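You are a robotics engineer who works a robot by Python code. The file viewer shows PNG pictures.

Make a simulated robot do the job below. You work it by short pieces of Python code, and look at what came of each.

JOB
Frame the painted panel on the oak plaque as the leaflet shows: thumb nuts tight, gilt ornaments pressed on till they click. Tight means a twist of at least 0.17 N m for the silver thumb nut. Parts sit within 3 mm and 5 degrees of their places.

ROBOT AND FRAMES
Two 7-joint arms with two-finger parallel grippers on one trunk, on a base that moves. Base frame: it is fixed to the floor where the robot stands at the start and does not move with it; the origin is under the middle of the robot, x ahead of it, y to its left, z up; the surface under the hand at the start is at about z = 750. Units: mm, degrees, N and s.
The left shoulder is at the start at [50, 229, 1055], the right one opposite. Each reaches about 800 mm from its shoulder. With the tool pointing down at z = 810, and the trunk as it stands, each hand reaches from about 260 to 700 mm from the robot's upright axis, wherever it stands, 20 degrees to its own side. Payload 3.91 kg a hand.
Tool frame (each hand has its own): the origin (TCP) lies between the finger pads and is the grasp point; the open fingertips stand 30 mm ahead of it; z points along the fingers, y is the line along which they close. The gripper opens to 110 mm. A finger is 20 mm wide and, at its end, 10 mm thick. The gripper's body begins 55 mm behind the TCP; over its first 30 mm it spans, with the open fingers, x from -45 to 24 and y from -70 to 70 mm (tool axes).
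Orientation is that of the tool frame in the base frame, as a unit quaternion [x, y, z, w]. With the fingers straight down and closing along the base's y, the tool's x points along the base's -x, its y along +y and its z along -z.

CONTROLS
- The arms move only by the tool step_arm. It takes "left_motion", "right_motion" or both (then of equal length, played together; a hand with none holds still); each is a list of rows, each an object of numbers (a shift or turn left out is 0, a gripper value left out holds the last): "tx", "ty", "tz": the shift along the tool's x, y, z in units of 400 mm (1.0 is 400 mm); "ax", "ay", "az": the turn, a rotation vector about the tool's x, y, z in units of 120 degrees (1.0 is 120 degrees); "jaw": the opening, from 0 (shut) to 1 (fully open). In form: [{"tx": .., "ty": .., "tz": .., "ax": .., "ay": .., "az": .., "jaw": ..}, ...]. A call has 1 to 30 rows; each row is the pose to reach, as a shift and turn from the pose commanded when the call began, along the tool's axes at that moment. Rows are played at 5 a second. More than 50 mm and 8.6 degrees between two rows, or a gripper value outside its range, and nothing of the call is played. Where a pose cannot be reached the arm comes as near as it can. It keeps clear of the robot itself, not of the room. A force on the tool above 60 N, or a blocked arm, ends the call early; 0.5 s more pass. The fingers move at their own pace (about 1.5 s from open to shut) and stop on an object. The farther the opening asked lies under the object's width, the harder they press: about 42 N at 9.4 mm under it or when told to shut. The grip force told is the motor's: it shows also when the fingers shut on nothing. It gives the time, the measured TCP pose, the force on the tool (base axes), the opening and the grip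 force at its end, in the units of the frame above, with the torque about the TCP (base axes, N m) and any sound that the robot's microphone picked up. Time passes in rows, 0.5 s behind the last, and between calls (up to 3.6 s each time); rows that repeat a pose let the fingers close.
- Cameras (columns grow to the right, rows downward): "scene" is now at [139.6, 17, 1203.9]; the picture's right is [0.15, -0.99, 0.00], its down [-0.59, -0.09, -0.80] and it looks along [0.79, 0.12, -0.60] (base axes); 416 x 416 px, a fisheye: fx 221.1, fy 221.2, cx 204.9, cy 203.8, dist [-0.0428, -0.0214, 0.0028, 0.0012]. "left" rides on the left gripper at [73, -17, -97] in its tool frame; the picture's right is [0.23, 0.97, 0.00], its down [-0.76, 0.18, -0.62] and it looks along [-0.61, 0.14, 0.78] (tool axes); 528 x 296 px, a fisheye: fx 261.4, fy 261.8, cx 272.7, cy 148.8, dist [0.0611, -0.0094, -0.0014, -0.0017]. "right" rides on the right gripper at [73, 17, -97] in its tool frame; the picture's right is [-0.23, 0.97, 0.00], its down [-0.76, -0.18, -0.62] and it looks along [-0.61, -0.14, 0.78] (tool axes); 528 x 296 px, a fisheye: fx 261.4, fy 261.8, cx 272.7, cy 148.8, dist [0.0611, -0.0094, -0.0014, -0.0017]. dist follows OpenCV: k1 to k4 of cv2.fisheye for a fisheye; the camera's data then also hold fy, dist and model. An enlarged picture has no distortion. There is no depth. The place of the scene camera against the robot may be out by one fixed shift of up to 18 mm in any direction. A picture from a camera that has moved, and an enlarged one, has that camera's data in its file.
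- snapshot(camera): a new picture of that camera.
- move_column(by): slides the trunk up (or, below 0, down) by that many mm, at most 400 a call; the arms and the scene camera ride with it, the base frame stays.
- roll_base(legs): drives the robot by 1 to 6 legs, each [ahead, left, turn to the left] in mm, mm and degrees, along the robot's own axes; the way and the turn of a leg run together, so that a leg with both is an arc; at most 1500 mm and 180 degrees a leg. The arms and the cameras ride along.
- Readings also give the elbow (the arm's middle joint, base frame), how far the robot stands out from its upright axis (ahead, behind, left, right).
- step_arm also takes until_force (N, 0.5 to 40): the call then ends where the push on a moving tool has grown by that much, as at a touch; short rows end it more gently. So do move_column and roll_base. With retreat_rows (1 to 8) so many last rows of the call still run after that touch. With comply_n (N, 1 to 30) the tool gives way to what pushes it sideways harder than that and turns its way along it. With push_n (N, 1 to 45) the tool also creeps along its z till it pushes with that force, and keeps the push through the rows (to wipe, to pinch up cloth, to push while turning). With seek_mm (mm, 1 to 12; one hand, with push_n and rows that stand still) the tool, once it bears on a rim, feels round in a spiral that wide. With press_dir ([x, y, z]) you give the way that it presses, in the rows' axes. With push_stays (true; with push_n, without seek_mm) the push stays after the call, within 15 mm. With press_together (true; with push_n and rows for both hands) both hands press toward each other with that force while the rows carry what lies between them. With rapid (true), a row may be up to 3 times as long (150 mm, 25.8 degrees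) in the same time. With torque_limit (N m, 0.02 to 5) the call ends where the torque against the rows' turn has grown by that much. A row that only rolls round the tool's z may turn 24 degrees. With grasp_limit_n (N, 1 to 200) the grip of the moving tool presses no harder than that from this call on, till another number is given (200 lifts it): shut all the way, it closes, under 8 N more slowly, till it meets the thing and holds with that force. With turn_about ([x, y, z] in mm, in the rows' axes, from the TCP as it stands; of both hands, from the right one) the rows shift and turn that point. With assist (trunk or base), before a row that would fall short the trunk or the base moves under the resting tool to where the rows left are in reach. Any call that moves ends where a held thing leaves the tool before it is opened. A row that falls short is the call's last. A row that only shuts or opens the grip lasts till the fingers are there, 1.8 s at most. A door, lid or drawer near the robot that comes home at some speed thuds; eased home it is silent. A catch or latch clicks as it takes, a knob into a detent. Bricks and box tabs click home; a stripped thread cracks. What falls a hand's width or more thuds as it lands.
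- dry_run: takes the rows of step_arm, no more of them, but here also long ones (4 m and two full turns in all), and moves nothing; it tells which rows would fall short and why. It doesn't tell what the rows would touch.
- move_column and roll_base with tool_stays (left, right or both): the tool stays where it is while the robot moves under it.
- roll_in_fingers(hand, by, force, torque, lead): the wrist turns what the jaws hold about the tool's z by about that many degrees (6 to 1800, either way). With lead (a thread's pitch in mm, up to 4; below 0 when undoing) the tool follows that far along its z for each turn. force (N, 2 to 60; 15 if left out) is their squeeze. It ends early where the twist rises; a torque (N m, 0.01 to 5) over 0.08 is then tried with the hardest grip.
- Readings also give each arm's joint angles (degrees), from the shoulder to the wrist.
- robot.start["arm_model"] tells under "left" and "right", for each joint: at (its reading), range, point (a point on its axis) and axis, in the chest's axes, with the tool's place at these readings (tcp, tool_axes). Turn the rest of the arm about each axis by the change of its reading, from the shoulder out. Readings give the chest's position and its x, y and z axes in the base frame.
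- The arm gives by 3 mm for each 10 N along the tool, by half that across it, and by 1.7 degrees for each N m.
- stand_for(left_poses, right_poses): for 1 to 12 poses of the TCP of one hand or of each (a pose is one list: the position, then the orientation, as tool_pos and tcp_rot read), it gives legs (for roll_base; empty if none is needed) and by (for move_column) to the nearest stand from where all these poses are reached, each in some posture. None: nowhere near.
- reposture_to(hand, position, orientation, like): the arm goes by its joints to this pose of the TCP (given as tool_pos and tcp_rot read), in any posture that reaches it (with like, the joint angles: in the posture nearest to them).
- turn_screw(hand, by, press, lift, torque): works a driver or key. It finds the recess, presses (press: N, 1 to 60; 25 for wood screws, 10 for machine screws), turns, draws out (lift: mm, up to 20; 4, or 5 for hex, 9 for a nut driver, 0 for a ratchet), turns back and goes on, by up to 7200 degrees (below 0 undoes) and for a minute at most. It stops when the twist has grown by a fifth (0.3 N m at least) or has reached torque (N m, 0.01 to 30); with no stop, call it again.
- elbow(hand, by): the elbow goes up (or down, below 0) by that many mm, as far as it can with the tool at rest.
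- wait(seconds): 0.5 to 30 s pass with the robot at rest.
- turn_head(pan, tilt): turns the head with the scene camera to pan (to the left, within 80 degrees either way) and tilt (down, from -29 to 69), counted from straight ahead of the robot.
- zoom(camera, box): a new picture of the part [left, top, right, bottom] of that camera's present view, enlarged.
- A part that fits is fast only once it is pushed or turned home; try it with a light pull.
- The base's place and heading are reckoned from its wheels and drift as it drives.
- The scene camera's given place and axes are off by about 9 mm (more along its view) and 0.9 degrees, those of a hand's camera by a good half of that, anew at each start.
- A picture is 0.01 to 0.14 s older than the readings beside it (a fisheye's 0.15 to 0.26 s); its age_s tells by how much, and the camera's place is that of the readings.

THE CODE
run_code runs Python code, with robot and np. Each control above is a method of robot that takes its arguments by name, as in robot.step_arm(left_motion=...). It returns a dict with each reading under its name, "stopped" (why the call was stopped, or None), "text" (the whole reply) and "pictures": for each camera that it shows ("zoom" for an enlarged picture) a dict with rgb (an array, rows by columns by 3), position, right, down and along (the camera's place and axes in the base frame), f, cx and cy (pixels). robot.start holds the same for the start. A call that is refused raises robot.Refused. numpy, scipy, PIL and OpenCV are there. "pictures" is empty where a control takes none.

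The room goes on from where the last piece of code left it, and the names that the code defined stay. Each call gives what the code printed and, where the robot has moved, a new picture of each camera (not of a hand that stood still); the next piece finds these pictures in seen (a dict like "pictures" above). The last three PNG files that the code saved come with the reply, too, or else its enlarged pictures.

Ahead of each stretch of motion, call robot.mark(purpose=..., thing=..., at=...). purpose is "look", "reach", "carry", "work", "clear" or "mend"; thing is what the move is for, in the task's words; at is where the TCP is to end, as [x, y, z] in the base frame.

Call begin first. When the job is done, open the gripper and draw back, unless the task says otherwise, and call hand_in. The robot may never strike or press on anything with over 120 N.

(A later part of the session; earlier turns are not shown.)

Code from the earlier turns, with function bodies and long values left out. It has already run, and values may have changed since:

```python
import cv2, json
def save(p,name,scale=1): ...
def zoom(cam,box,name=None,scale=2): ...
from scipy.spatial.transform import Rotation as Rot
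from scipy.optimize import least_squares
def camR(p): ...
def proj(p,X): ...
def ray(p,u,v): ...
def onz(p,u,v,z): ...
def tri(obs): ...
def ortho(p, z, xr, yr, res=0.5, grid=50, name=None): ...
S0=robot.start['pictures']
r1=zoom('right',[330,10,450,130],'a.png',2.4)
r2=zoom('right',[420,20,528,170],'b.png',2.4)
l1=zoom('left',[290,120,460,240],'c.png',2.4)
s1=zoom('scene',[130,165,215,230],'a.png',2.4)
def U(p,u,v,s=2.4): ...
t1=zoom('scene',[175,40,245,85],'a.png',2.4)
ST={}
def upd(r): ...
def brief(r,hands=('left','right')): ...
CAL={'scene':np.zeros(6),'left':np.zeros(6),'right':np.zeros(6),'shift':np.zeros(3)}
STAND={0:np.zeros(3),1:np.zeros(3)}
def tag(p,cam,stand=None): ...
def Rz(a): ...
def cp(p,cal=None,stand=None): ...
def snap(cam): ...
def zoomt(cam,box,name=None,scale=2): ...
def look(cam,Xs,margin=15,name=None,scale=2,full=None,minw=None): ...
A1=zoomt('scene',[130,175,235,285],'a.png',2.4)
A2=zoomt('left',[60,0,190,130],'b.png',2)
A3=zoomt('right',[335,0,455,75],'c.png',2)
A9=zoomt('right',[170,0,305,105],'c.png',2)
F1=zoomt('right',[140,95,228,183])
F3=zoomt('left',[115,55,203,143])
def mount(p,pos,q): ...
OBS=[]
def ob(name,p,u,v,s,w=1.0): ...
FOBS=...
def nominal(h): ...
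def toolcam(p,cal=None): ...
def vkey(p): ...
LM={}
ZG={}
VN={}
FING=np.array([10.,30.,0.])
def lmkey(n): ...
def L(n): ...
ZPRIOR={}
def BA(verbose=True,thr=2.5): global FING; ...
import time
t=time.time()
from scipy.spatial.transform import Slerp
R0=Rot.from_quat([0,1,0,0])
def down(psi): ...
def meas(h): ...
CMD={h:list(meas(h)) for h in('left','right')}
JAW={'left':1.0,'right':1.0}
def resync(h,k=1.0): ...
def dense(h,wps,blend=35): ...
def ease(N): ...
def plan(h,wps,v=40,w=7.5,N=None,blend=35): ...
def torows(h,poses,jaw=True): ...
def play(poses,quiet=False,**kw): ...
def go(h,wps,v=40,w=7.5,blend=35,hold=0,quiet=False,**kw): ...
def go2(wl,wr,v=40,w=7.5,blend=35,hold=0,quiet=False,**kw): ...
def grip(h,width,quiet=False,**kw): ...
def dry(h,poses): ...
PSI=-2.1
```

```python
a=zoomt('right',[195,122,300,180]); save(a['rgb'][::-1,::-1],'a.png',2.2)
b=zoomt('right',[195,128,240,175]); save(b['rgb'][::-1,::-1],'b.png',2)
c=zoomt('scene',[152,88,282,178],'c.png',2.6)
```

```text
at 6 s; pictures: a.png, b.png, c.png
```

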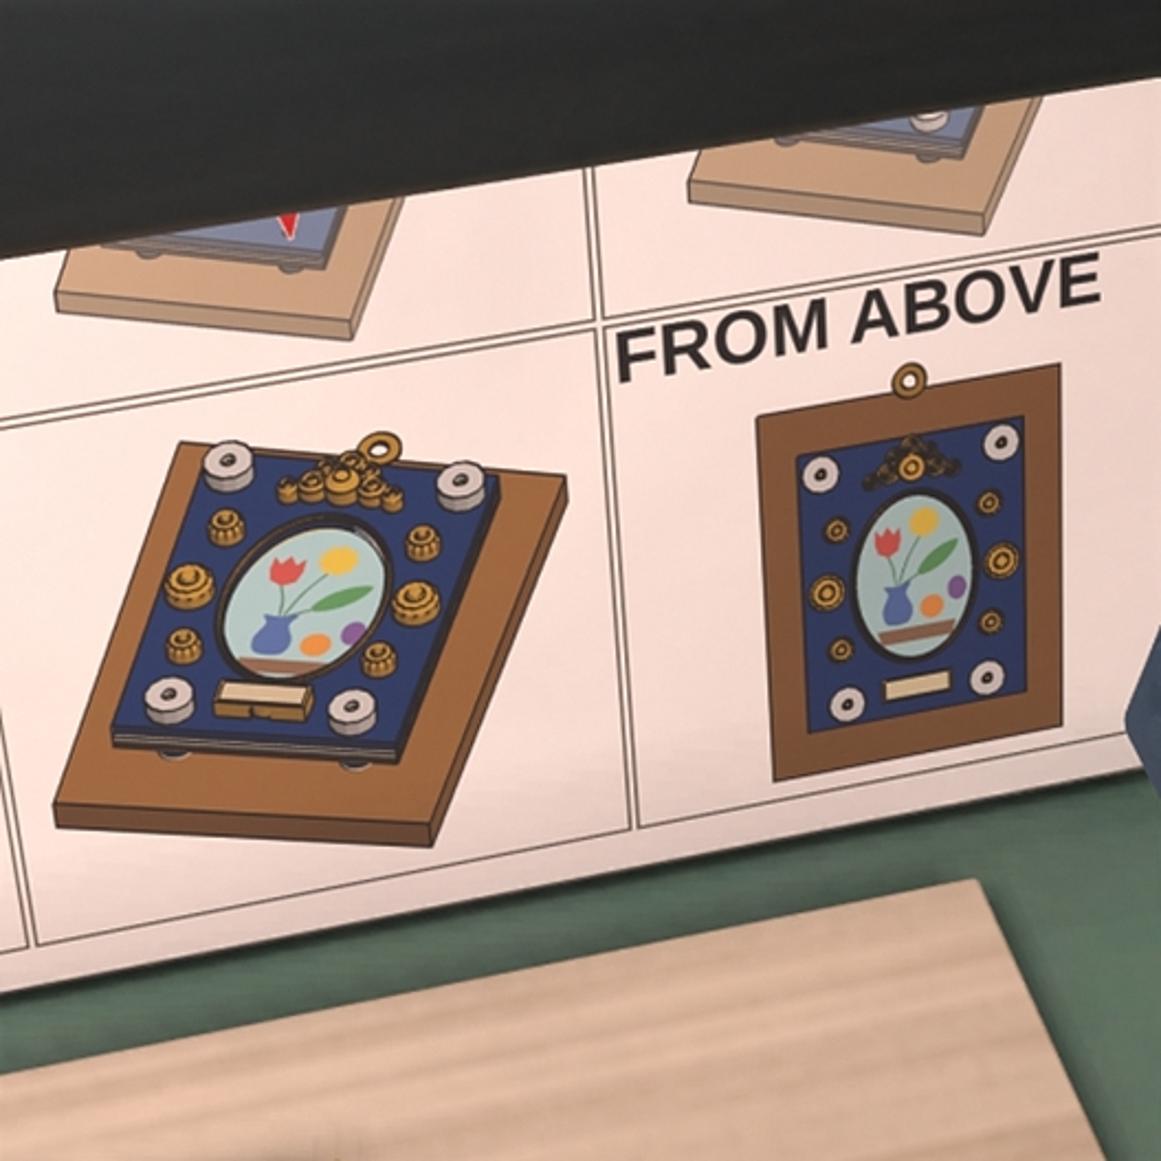

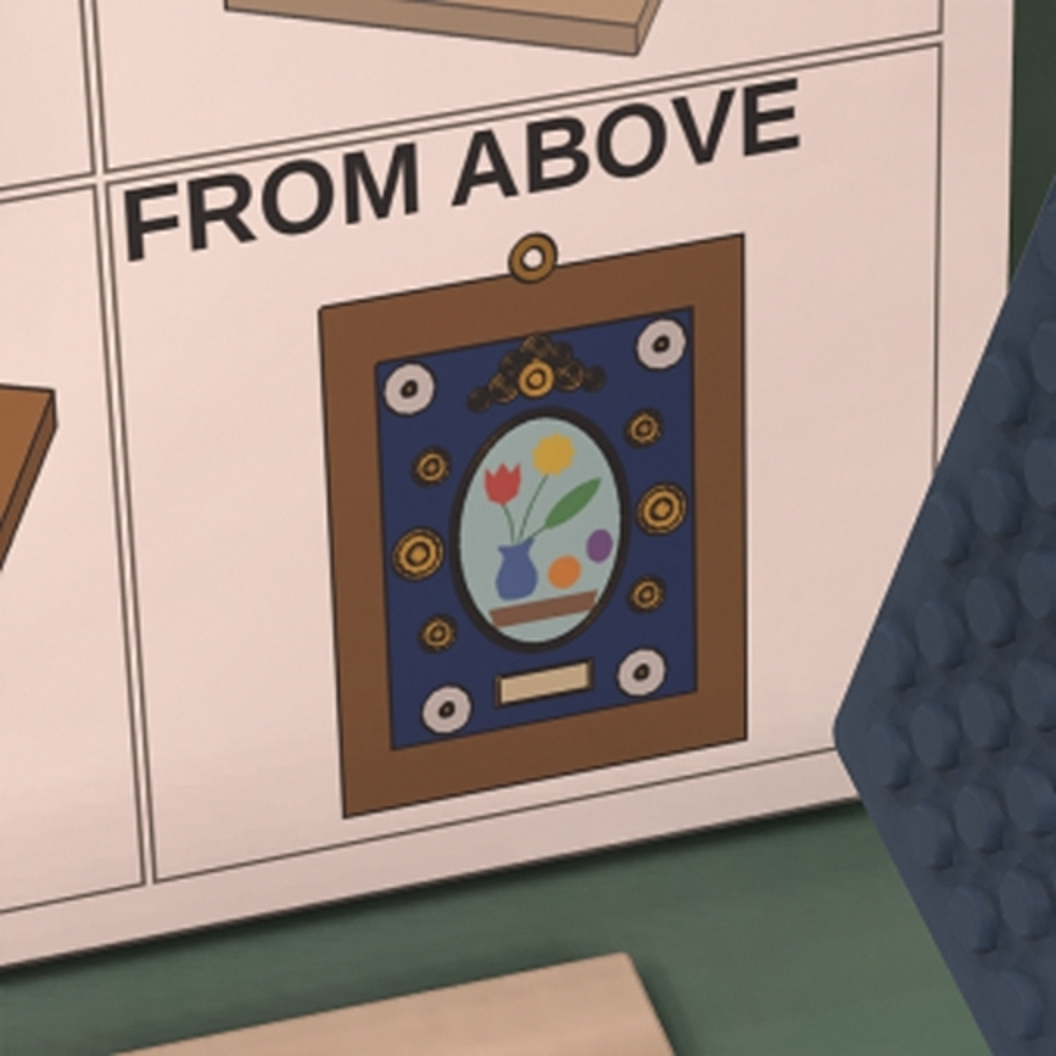

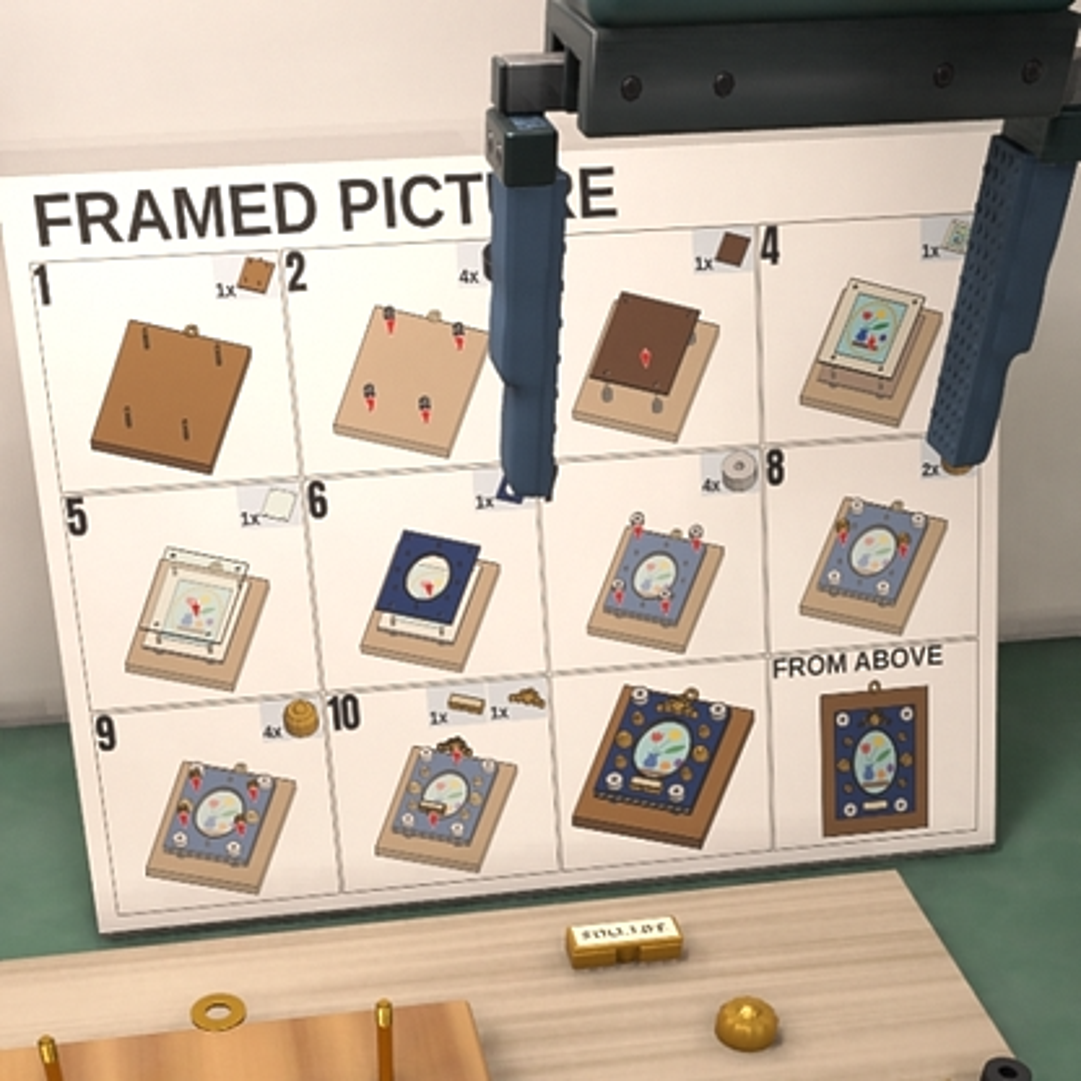

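```python
ZB=756.7
robot.mark(purpose='reach',thing='black spacer',at=[786.5,-68.5,790])
r=go('right',[([786.5,-68.5,900],down(65),50),([786.5,-68.5,840],down(88),40)])
B1=look('right',[L('sp_4'),[787,-43,770]],15,'a.png',2)
B2=look('right',[L('nut_3'),L('nut_2'),L('stT_FR')],12,'b.png',2)
B3=zoomt('right',[200,60,330,190],'c.png',2)
for n,p in (('sp_4',B1),('nut_3',B2),('nut_2',B2),('stT_FR',B2)): print(n,proj(cp(p),L(n))[0]*2+.5)
```

```text
t=9.0 stopped=None
 right: pos [787.2, -67.4, 838.9] q [-0.695, 0.719, 0.0, 0.001] F [-0.2, -1.0, 0.0] M [0.01, 0.02, 0.03] w 40.6 gf 0.1 J [85.5, 47.2, -88.1, 80.2, 87.3, -88.0, -57.1]
 base [261.8, 248.1, -2.0] chest [260.3, 247.9, 1057.2]
 right joints allow a turn about the tool's z of: [230.0, -110.0]
sp_4 [494.81 370.27]
nut_3 [665.96  80.52]
nut_2 [670.91 346.25]
stT_FR [274.37 907.61]
at 9 s; pictures: scene, right, a.png, b.png, c.png
```

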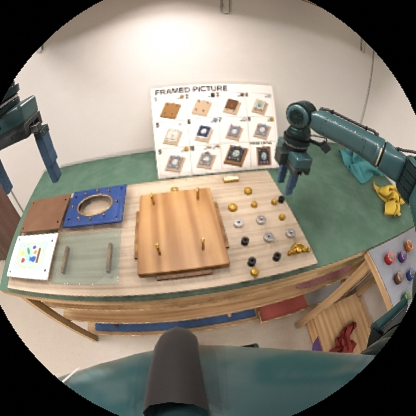

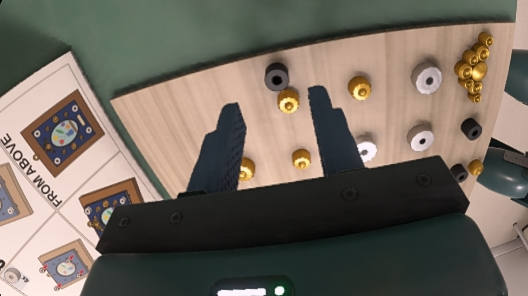

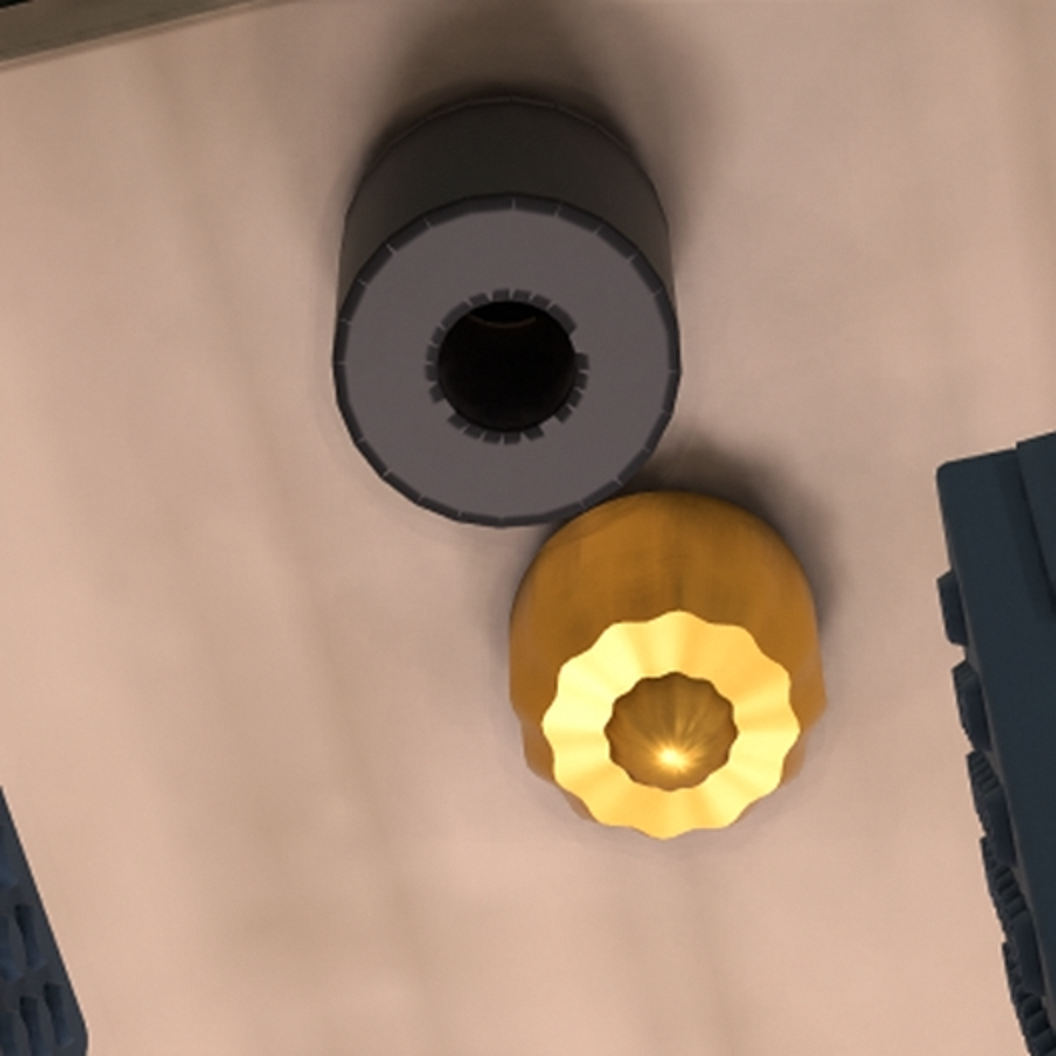

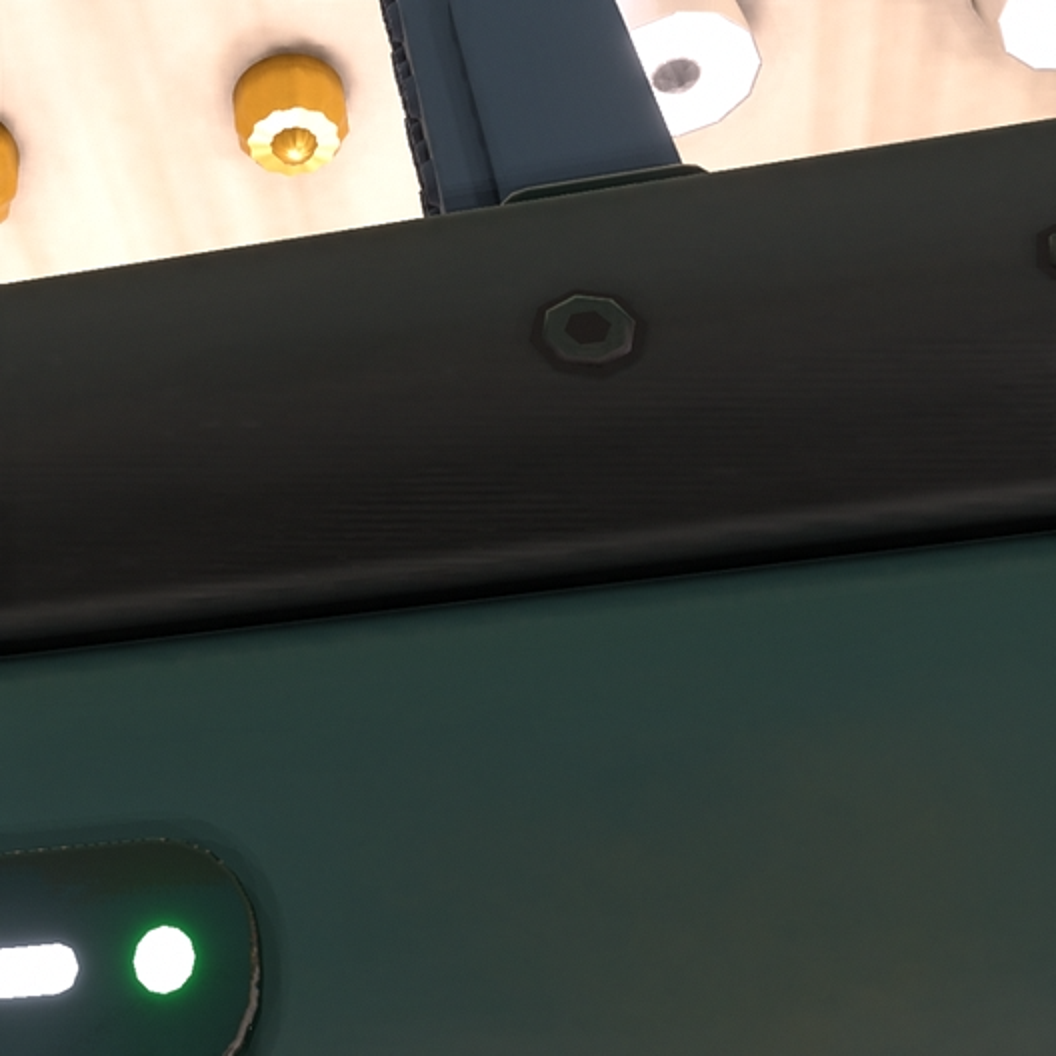

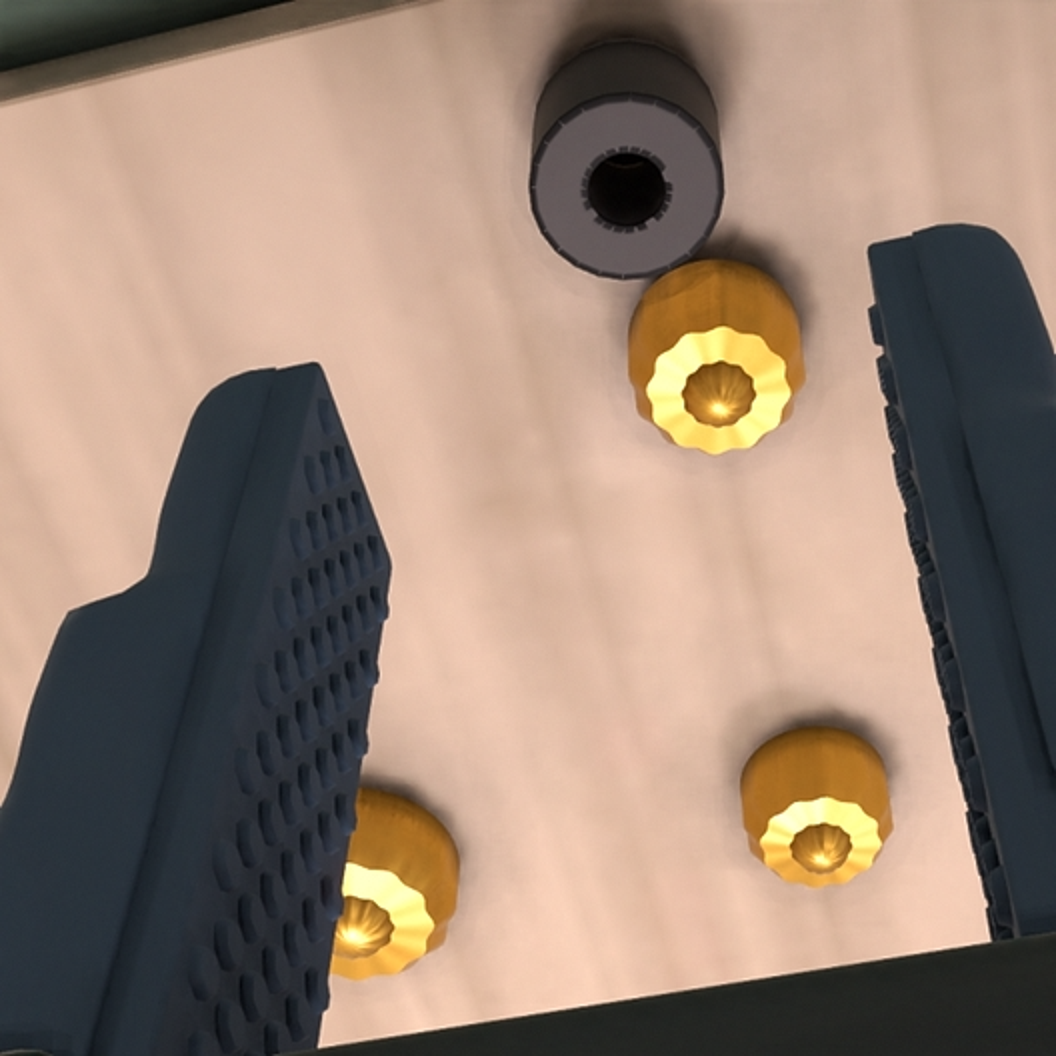

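```python
def patch(q,X,half,res=0.1,Rw=None):
    """top view of the plane z=X[2] round X; q is a corrected picture. up=+x,left=+y"""
    n=int(round(2*half/res))+1; d=np.linspace(half,-half,n); Y,Xg=np.meshgrid(d,d)
    D=np.stack([Xg.ravel(),Y.ravel(),np.zeros(n*n)],1)
    if Rw is not None: D=D@Rw.T
    uv=proj(q,np.array(X)+D).astype(np.float32)
    return cv2.remap(np.ascontiguousarray(q['rgb']).astype(np.uint8),uv[:,0].reshape(n,n),uv[:,1].reshape(n,n),cv2.INTER_CUBIC),d
def circ(q,X,r,search=4,res=0.1,rs=None,sign=0):
    """best circle (by radial gradient) on the plane z=X[2] near X. returns centre, radius, score"""
    half=r*1.25+search+1; im,d=patch(q,X,half,res); g=cv2.GaussianBlur(np.sqrt(im.astype(np.float32)+4),(0,0),0.15/res)
    gx=cv2.Sobel(g,cv2.CV_32F,1,0);gy=cv2.Sobel(g,cv2.CV_32F,0,1); best=None
    ang=np.linspace(0,2*np.pi,48,endpoint=False); m=int(search/res); c=len(d)//2
    for rr in (rs if rs is not None else np.arange(r*0.85,r*1.15,0.1)):
        acc=np.zeros((2*m+1,2*m+1),np.float32)
        for a in ang:
            ox=int(round(rr/res*np.cos(a)));oy=int(round(rr/res*np.sin(a)))
            sl=(slice(c+oy-m,c+oy+m+1),slice(c+ox-m,c+ox+m+1))
            v=gx[sl]*np.cos(a)+gy[sl]*np.sin(a)
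            v=np.linalg.norm(v,axis=2) if sign==0 else np.maximum(0,sign*v.sum(2))
            acc+=np.sqrt(v)
        acc=cv2.GaussianBlur(acc,(0,0),1); i,j=np.unravel_index(acc.argmax(),acc.shape)
        if best is None or acc[i,j]>best[2]: best=(np.array([X[0]+d[c+i-m],X[1]+d[c+j-m],X[2]]),rr,acc[i,j]/48)
    return best
def addcirc(n,p,r,w=1.0,**kw):
    q=cp(p); X,rr,s=circ(q,L(n),r,**kw); u,v=proj(q,X)[0]; OBS.append((n,p,u,v,w)); print(n,'off',(X-L(n))[:2],'r',round(rr,2),'s',round(float(s),2)); return X
addcirc('sp_4',B1,3.5,w=0.3,sign=1); print(circ(cp(B1),L('sp_4'),8.5))
B4=look('right',[L('nut_4'),L('nut_1')],16); B5=look('right',[L('sp_2'),[612,-38,770]],30,'b.png',2)
addcirc('nut_4',B4,3,w=0.4,sign=1);addcirc('nut_1',B4,3,w=0.4,sign=1);addcirc('sp_2',B5,3.5,w=0.6,sign=1)
print(circ(cp(B4),L('nut_4'),12))
ob('nut_3',B2,676,76,2,0.6)
FOBS+=[(B3,319/2-.25,361/2-.25,'right',1,-1,40.3),(B3,393/2-.25,566/2-.25,'right',-1,-1,40.3),(B3,867/2-.25,245/2-.25,'right',1,1,40.3)]
save(B4,'a.png',2)
BA()
```

```text
sp_4 off [-0.4  0.3] r 3.98 s 3.43
(array([785.13, -69.16, 771.25]), np.float64(9.72499999999999), np.float32(1.7688535))
nut_4 off [-1.15 -0.25] r 3.35 s 3.93
nut_1 off [-1.45 -0.55] r 3.35 s 4.69
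sp_2 off [-1.4 -1. ] r 3.98 s 2.38
(array([665.8 , -41.75, 767.93]), np.float64(13.699999999999987), np.float32(1.0973768))
rms px 0.3258624571178164 finger 1.1208774293695973 [ 9.69 30.23  0.72]
scene [-3.37  3.52  0.86  0.38 -0.68 -0.39] +- [2.84 2.83 3.09 0.08 0.1  0.09]
left [ 2.17  1.78 -1.66 -0.1  -0.08 -0.03] +- [0.34 0.46 0.73 0.12 0.11 0.08]
right [ -0.62   3.47 -10.86  -0.07  -0.42  -0.16] +- [0.29 0.46 0.8  0.11 0.09 0.07]
shift [ 7.78  4.03 -0.97] +- [2.44 2.87 3.63]
stands {1: array([0., 0., 0.]), 0: array([-3.47, -3.77,  0.13])}
{'stT': (np.float64(818.6), np.float64(1.1)), 'stB': (np.float64(779.3), np.float64(1.2)), 'ring': (np.float64(779.6), np.float64(1.2)), 'sp': (np.float64(773.2), np.float64(1.2)), 'nut': (np.float64(769.9), np.float64(1.2)), 'blue': (np.float64(778.4), np.float64(1.2)), 'paint': (np.float64(777.3), np.float64(1.3)), 'brown': (np.float64(777.0), np.float64(1.3)), 'glass': (np.float64(774.3), np.float64(1.6)), 'board': (np.float64(758.6), np.float64(1.2))}
bad []
view noise [('scene', [0.1, 0.2, 0.2, -0.0, 0.0, 0.0]), ('right', [-0.2, 0.3, -0.2, 0.0, 0.0, 0.0]), ('scene', [0.0, -0.4, -0.1, 0.1, -0.1, -0.1]), ('scene', [0.0, 0.3, -0.0, -0.0, 0.1, 0.1]), ('left', [-0.6, 0.1, 0.4, 0.0, 0.0, -0.0]), ('right', [0.6, -1.0, -0.1, -0.0, -0.0, 0.0]), ('left', [-0.0, -0.2, 0.2, -0.0, -0.0, 0.0]), ('right', [0.1, 0.7, -0.3, 0.0, 0.0, -0.2])]
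at 9 s; pictures: b.png, a.png
```

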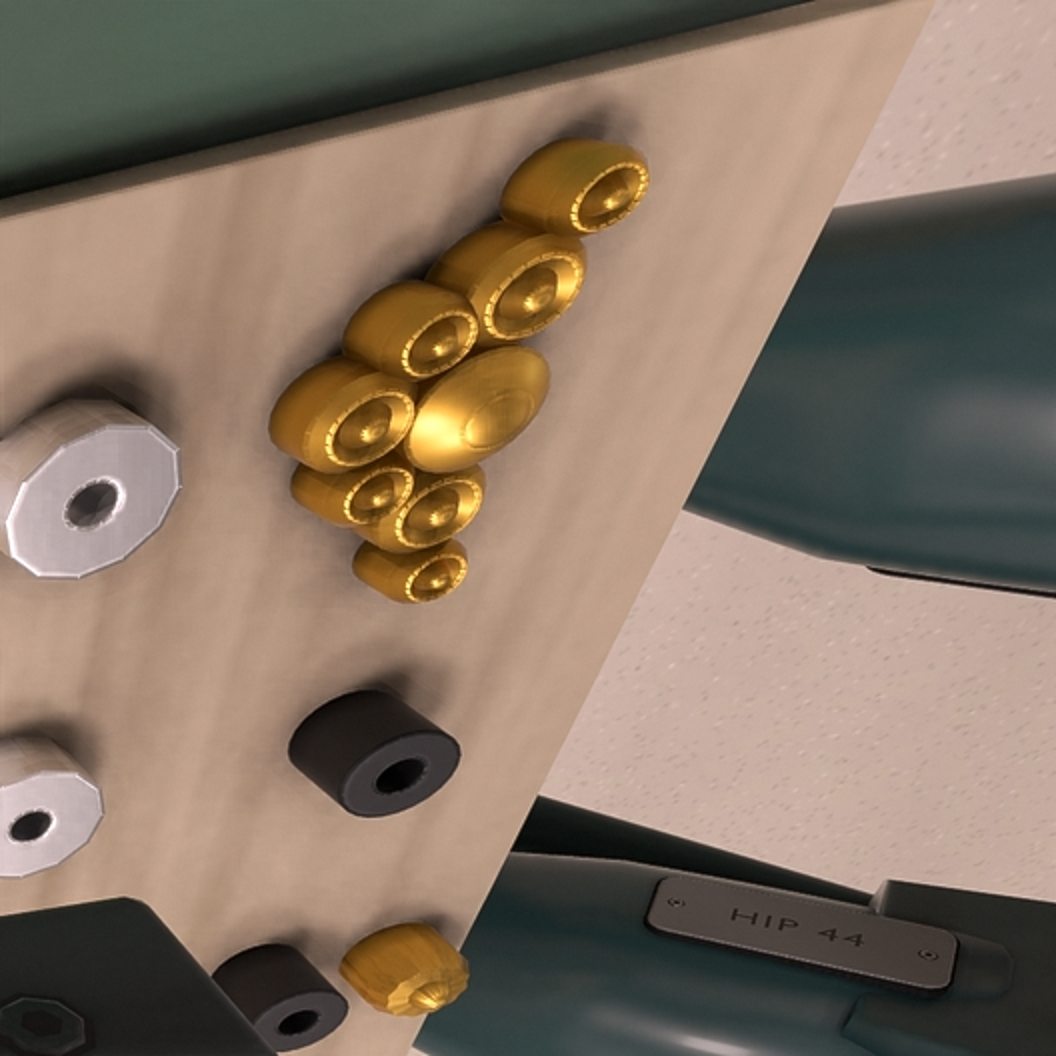

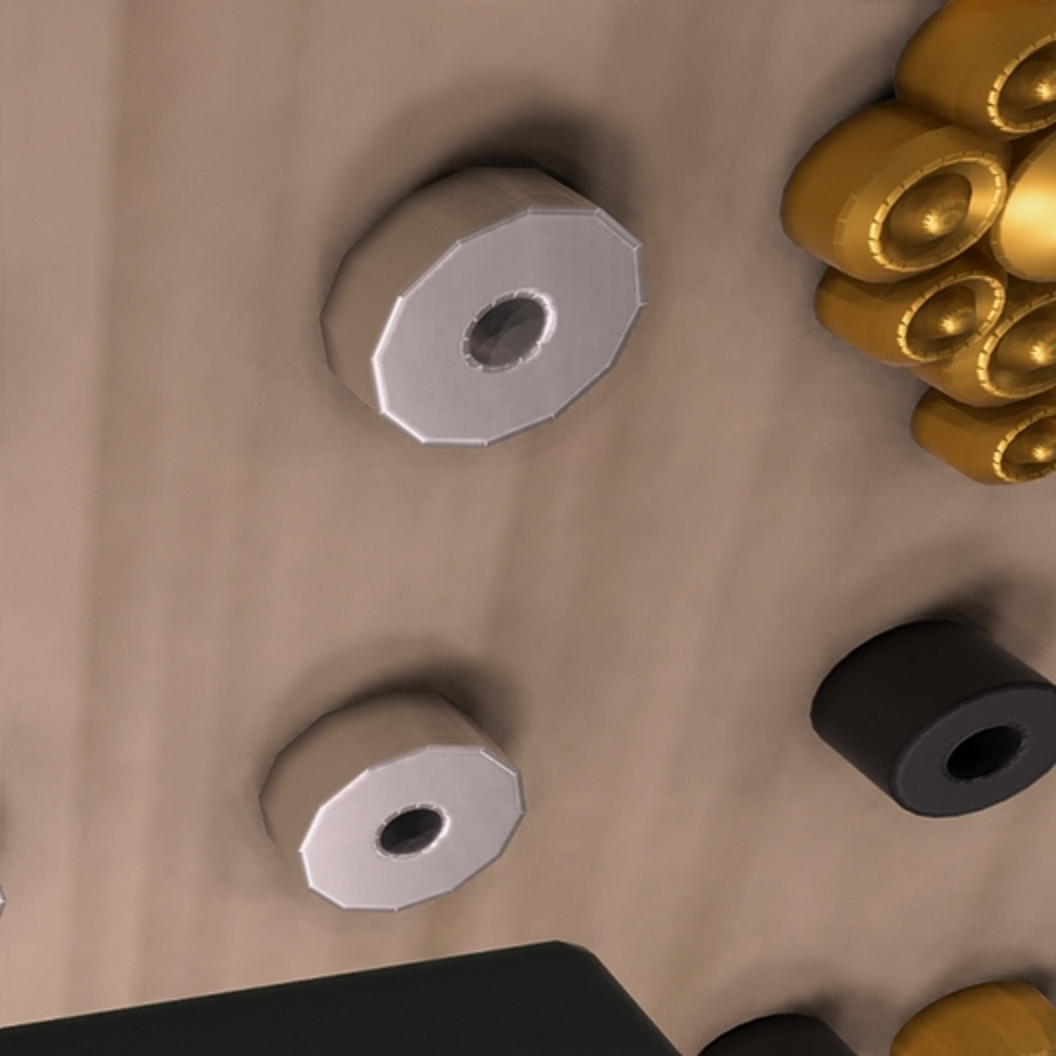

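```python
print(L('sp_4'),L('stT_FR'))
X=L('sp_4')
r=go('right',[([X[0],X[1],792],down(88),34)],v=20)
C1=zoomt('right',[235,85,323,173],'a.png',2)
r=grip('right',0,grasp_limit_n=20)
C2=zoomt('right',[235,85,323,173],'b.png',2)
```

```text
[785.91 -68.85 773.23] [821.11 167.18 818.6 ]
t=10.6 stopped=None
 right: pos [786.8, -69.5, 791.4] q [-0.695, 0.719, 0.0, 0.001] F [0.7, -0.7, 0.7] M [0.01, 0.0, -0.03] w 34.5 gf 0.1 J [80.5, 46.5, -88.9, 78.5, 84.7, -83.0, -57.9]
 base [261.8, 248.1, -2.0] chest [260.3, 247.9, 1057.2]
 right joints allow a turn about the tool's z of: [230.0, -110.0]
t=12.2 stopped=None
 right: pos [786.7, -69.5, 791.2] q [-0.695, 0.719, -0.001, 0.001] F [-0.1, -0.2, 0.2] M [0.03, 0.0, 0.01] w 16.4 gf 20.5 J [80.5, 46.5, -88.9, 78.5, 84.7, -83.0, -57.9]
 base [261.8, 248.1, -2.0] chest [260.3, 247.9, 1057.2]
 right joints allow a turn about the tool's z of: [230.0, -110.0]
at 12 s; pictures: scene, right, a.png, b.png
```

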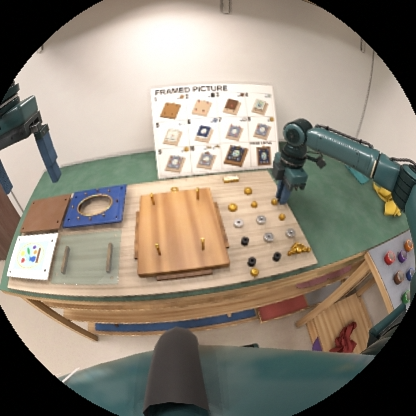

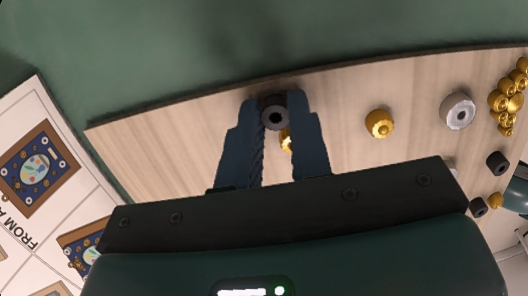

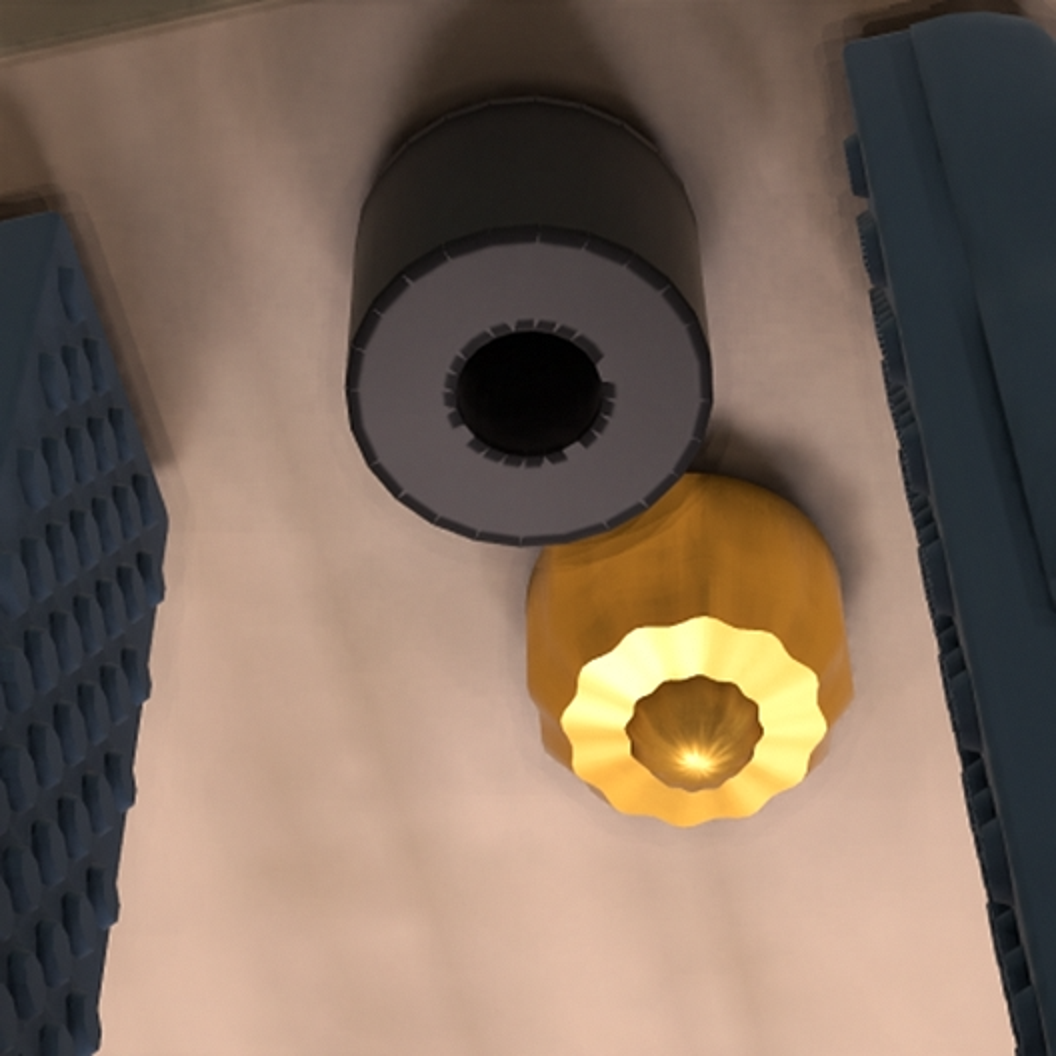

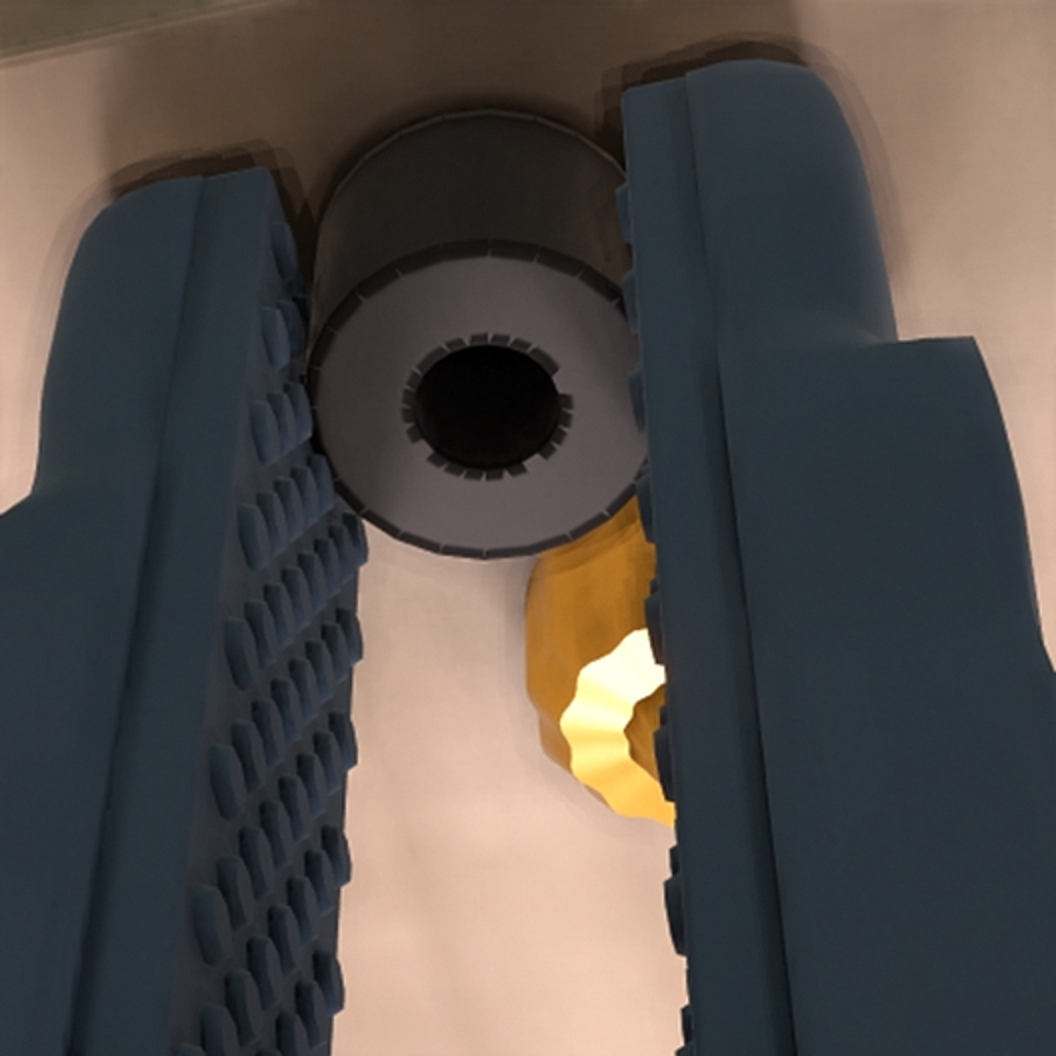

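```python
def held(p,ztool,r,sign=1,x0=0,**kw):
    X,rr,s=circ(toolcam(p),np.array([x0,0,ztool]),r,sign=sign,**kw); return X,rr,s
addcirc('sp_4',C1,3.7,w=0.3,sign=1)
FOBS+=[(C1,844/2-.25,42/2-.25,'right',1,1,34.3),(C1,62/2-.25,211/2-.25,'right',1,-1,34.3),(C1,169/2-.25,520/2-.25,'right',-1,-1,34.3),(C2,621/2-.25,91/2-.25,'right',1,1,16.4),(C2,269/2-.25,167/2-.25,'right',1,-1,16.4)]
zt=791.3-ZG['sp']; print(zt,held(C2,zt,3.7),held(C1,zt,3.7),held(C1,zt,9.3,sign=0))
X=L('stT_FR')
robot.mark(purpose='carry',thing='black spacer',at=[X[0],X[1],812])
r=go('right',[([786,-69,860],down(80)),([X[0],X[1]-40,880],down(5)),([X[0],X[1],874],down(PSI))])
C3=zoomt('right',[235,65,323,153],'a.png',2)
C4=look('scene',[L('stT_FR'),L('stT_FR')+[0,0,35]],15,'b.png',2)
print(proj(cp(C3),X)[0]*2+.5)
```

```text
sp_4 off [-1.7 -0.5] r 4.25 s 2.49
18.06859634106229 (array([ 0.9 ,  0.2 , 18.07]), np.float64(4.245000000000001), np.float32(2.4687612)) (array([ 1.2 ,  2.31, 18.07]), np.float64(4.245000000000001), np.float32(2.503472)) (array([ 2.7 ,  3.61, 18.07]), np.float64(10.605000000000015), np.float32(1.3254025))
t=15.6 stopped=None
 right: pos [820.2, 167.7, 875.2] q [0.018, 1.0, -0.002, -0.003] F [-0.8, 0.5, -1.1] M [0.0, 0.01, 0.0] w 16.4 gf 20.4 J [89.3, 12.5, -86.8, 63.0, 88.1, -92.7, 50.5]
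 base [261.8, 248.1, -2.0] chest [260.5, 247.3, 1055.1]
 right joints allow a turn about the tool's z of: [120.0, -220.0]
[462.91 322.28]
at 16 s; pictures: scene, right, a.png, b.png
```

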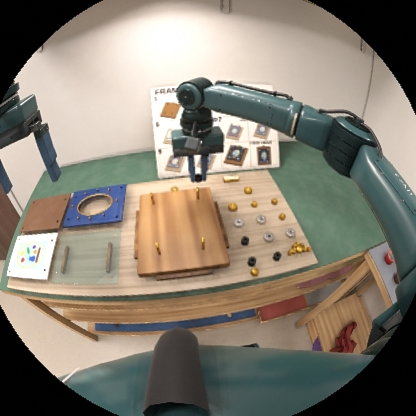

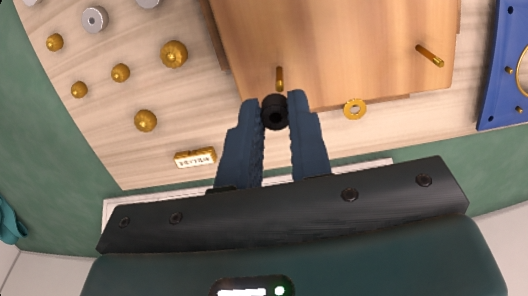

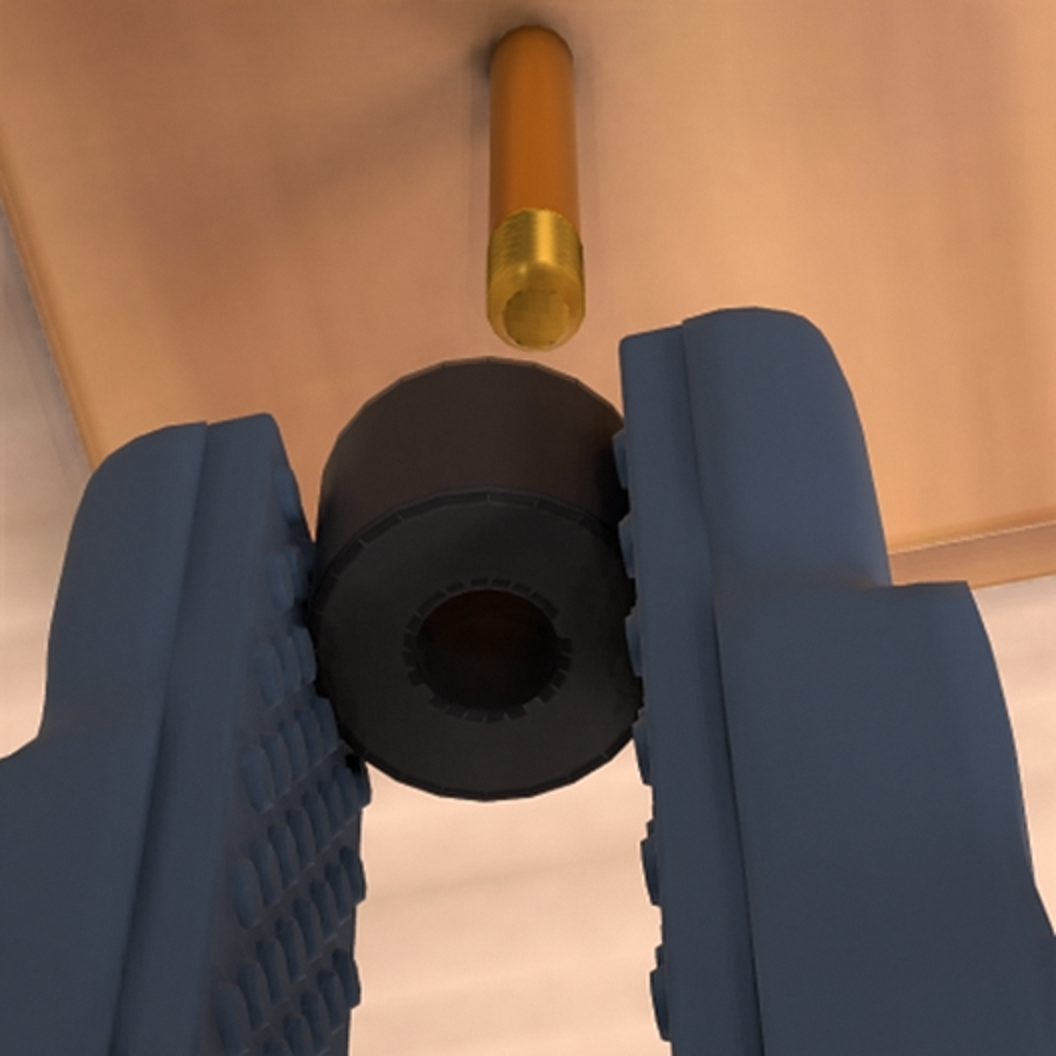

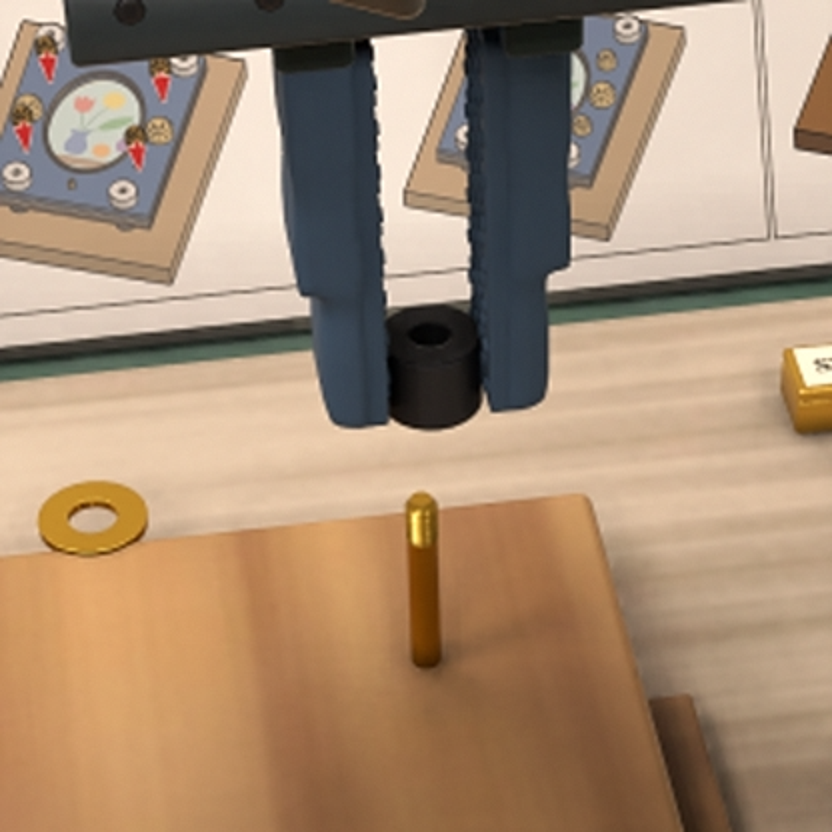

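```python
for p,pos,q in ((C3,ST['right_tool_pos'],ST['right_tcp_rot']),(C2,[786.7,-69.5,791.2],[-0.695,0.719,-0.001,0.001]),(B1,[787.2,-67.4,838.9],[-0.695,0.719,0,0.001])):
    m=mount(p,pos,q); print(m[0],np.degrees(Rot.from_matrix(nominal('right')[1].T@m[1]).as_rotvec()))
print(CMD['right'][0])
tc=toolcam(C3)
tip=onz(*U(tc,536,317,2),875-ZG['stT']); base=onz(*U(tc,531,68,2),875-ZG['stB']); sp=onz(*U(tc,487,650,2),18.07)
print('tool frame tip',tip,'base',base,'spacer',sp)
q=cp(C4); print('scene: tip',onz(*U(q,421,498,2),ZG['stT']),'spacer',onz(*U(q,431,333,2),875-18.07),'ring',onz(*U(q,93,516,2),ZG['ring']),L('ring'))
C5=look('right',[L('ring'),L('stT_FL'),L('stB_FL')],15,'a.png',2); C6=look('right',[L('nut_3'),L('nut_2')],15,'b.png',2)
for n,p in (('ring',C5),('stT_FL',C5),('nut_3',C6)): print(n,proj(cp(p),L(n))[0]*2+.5)
```

```text
[ 71.77  17.76 -95.85] [-0.13  0.1   0.15]
[ 71.82  16.9  -96.55] [-0.1   0.14  0.12]
[ 73.19  17.19 -97.63] [-0.06 -0.05  0.02]
[820.84 167.34 874.36]
tool frame tip [-0.62  2.87 56.4 ] base [-1.    3.02 95.74] spacer [ 0.94  0.21 18.07]
scene: tip [821.82 167.05 818.6 ] spacer [820.04 164.61 856.93] ring [874.71 225.14 779.56] [874.15 225.1  779.56]
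ring [121.41 835.8 ]
stT_FL [801.68 474.14]
nut_3 [290.56 498.14]
at 16 s; pictures: a.png, b.png
```

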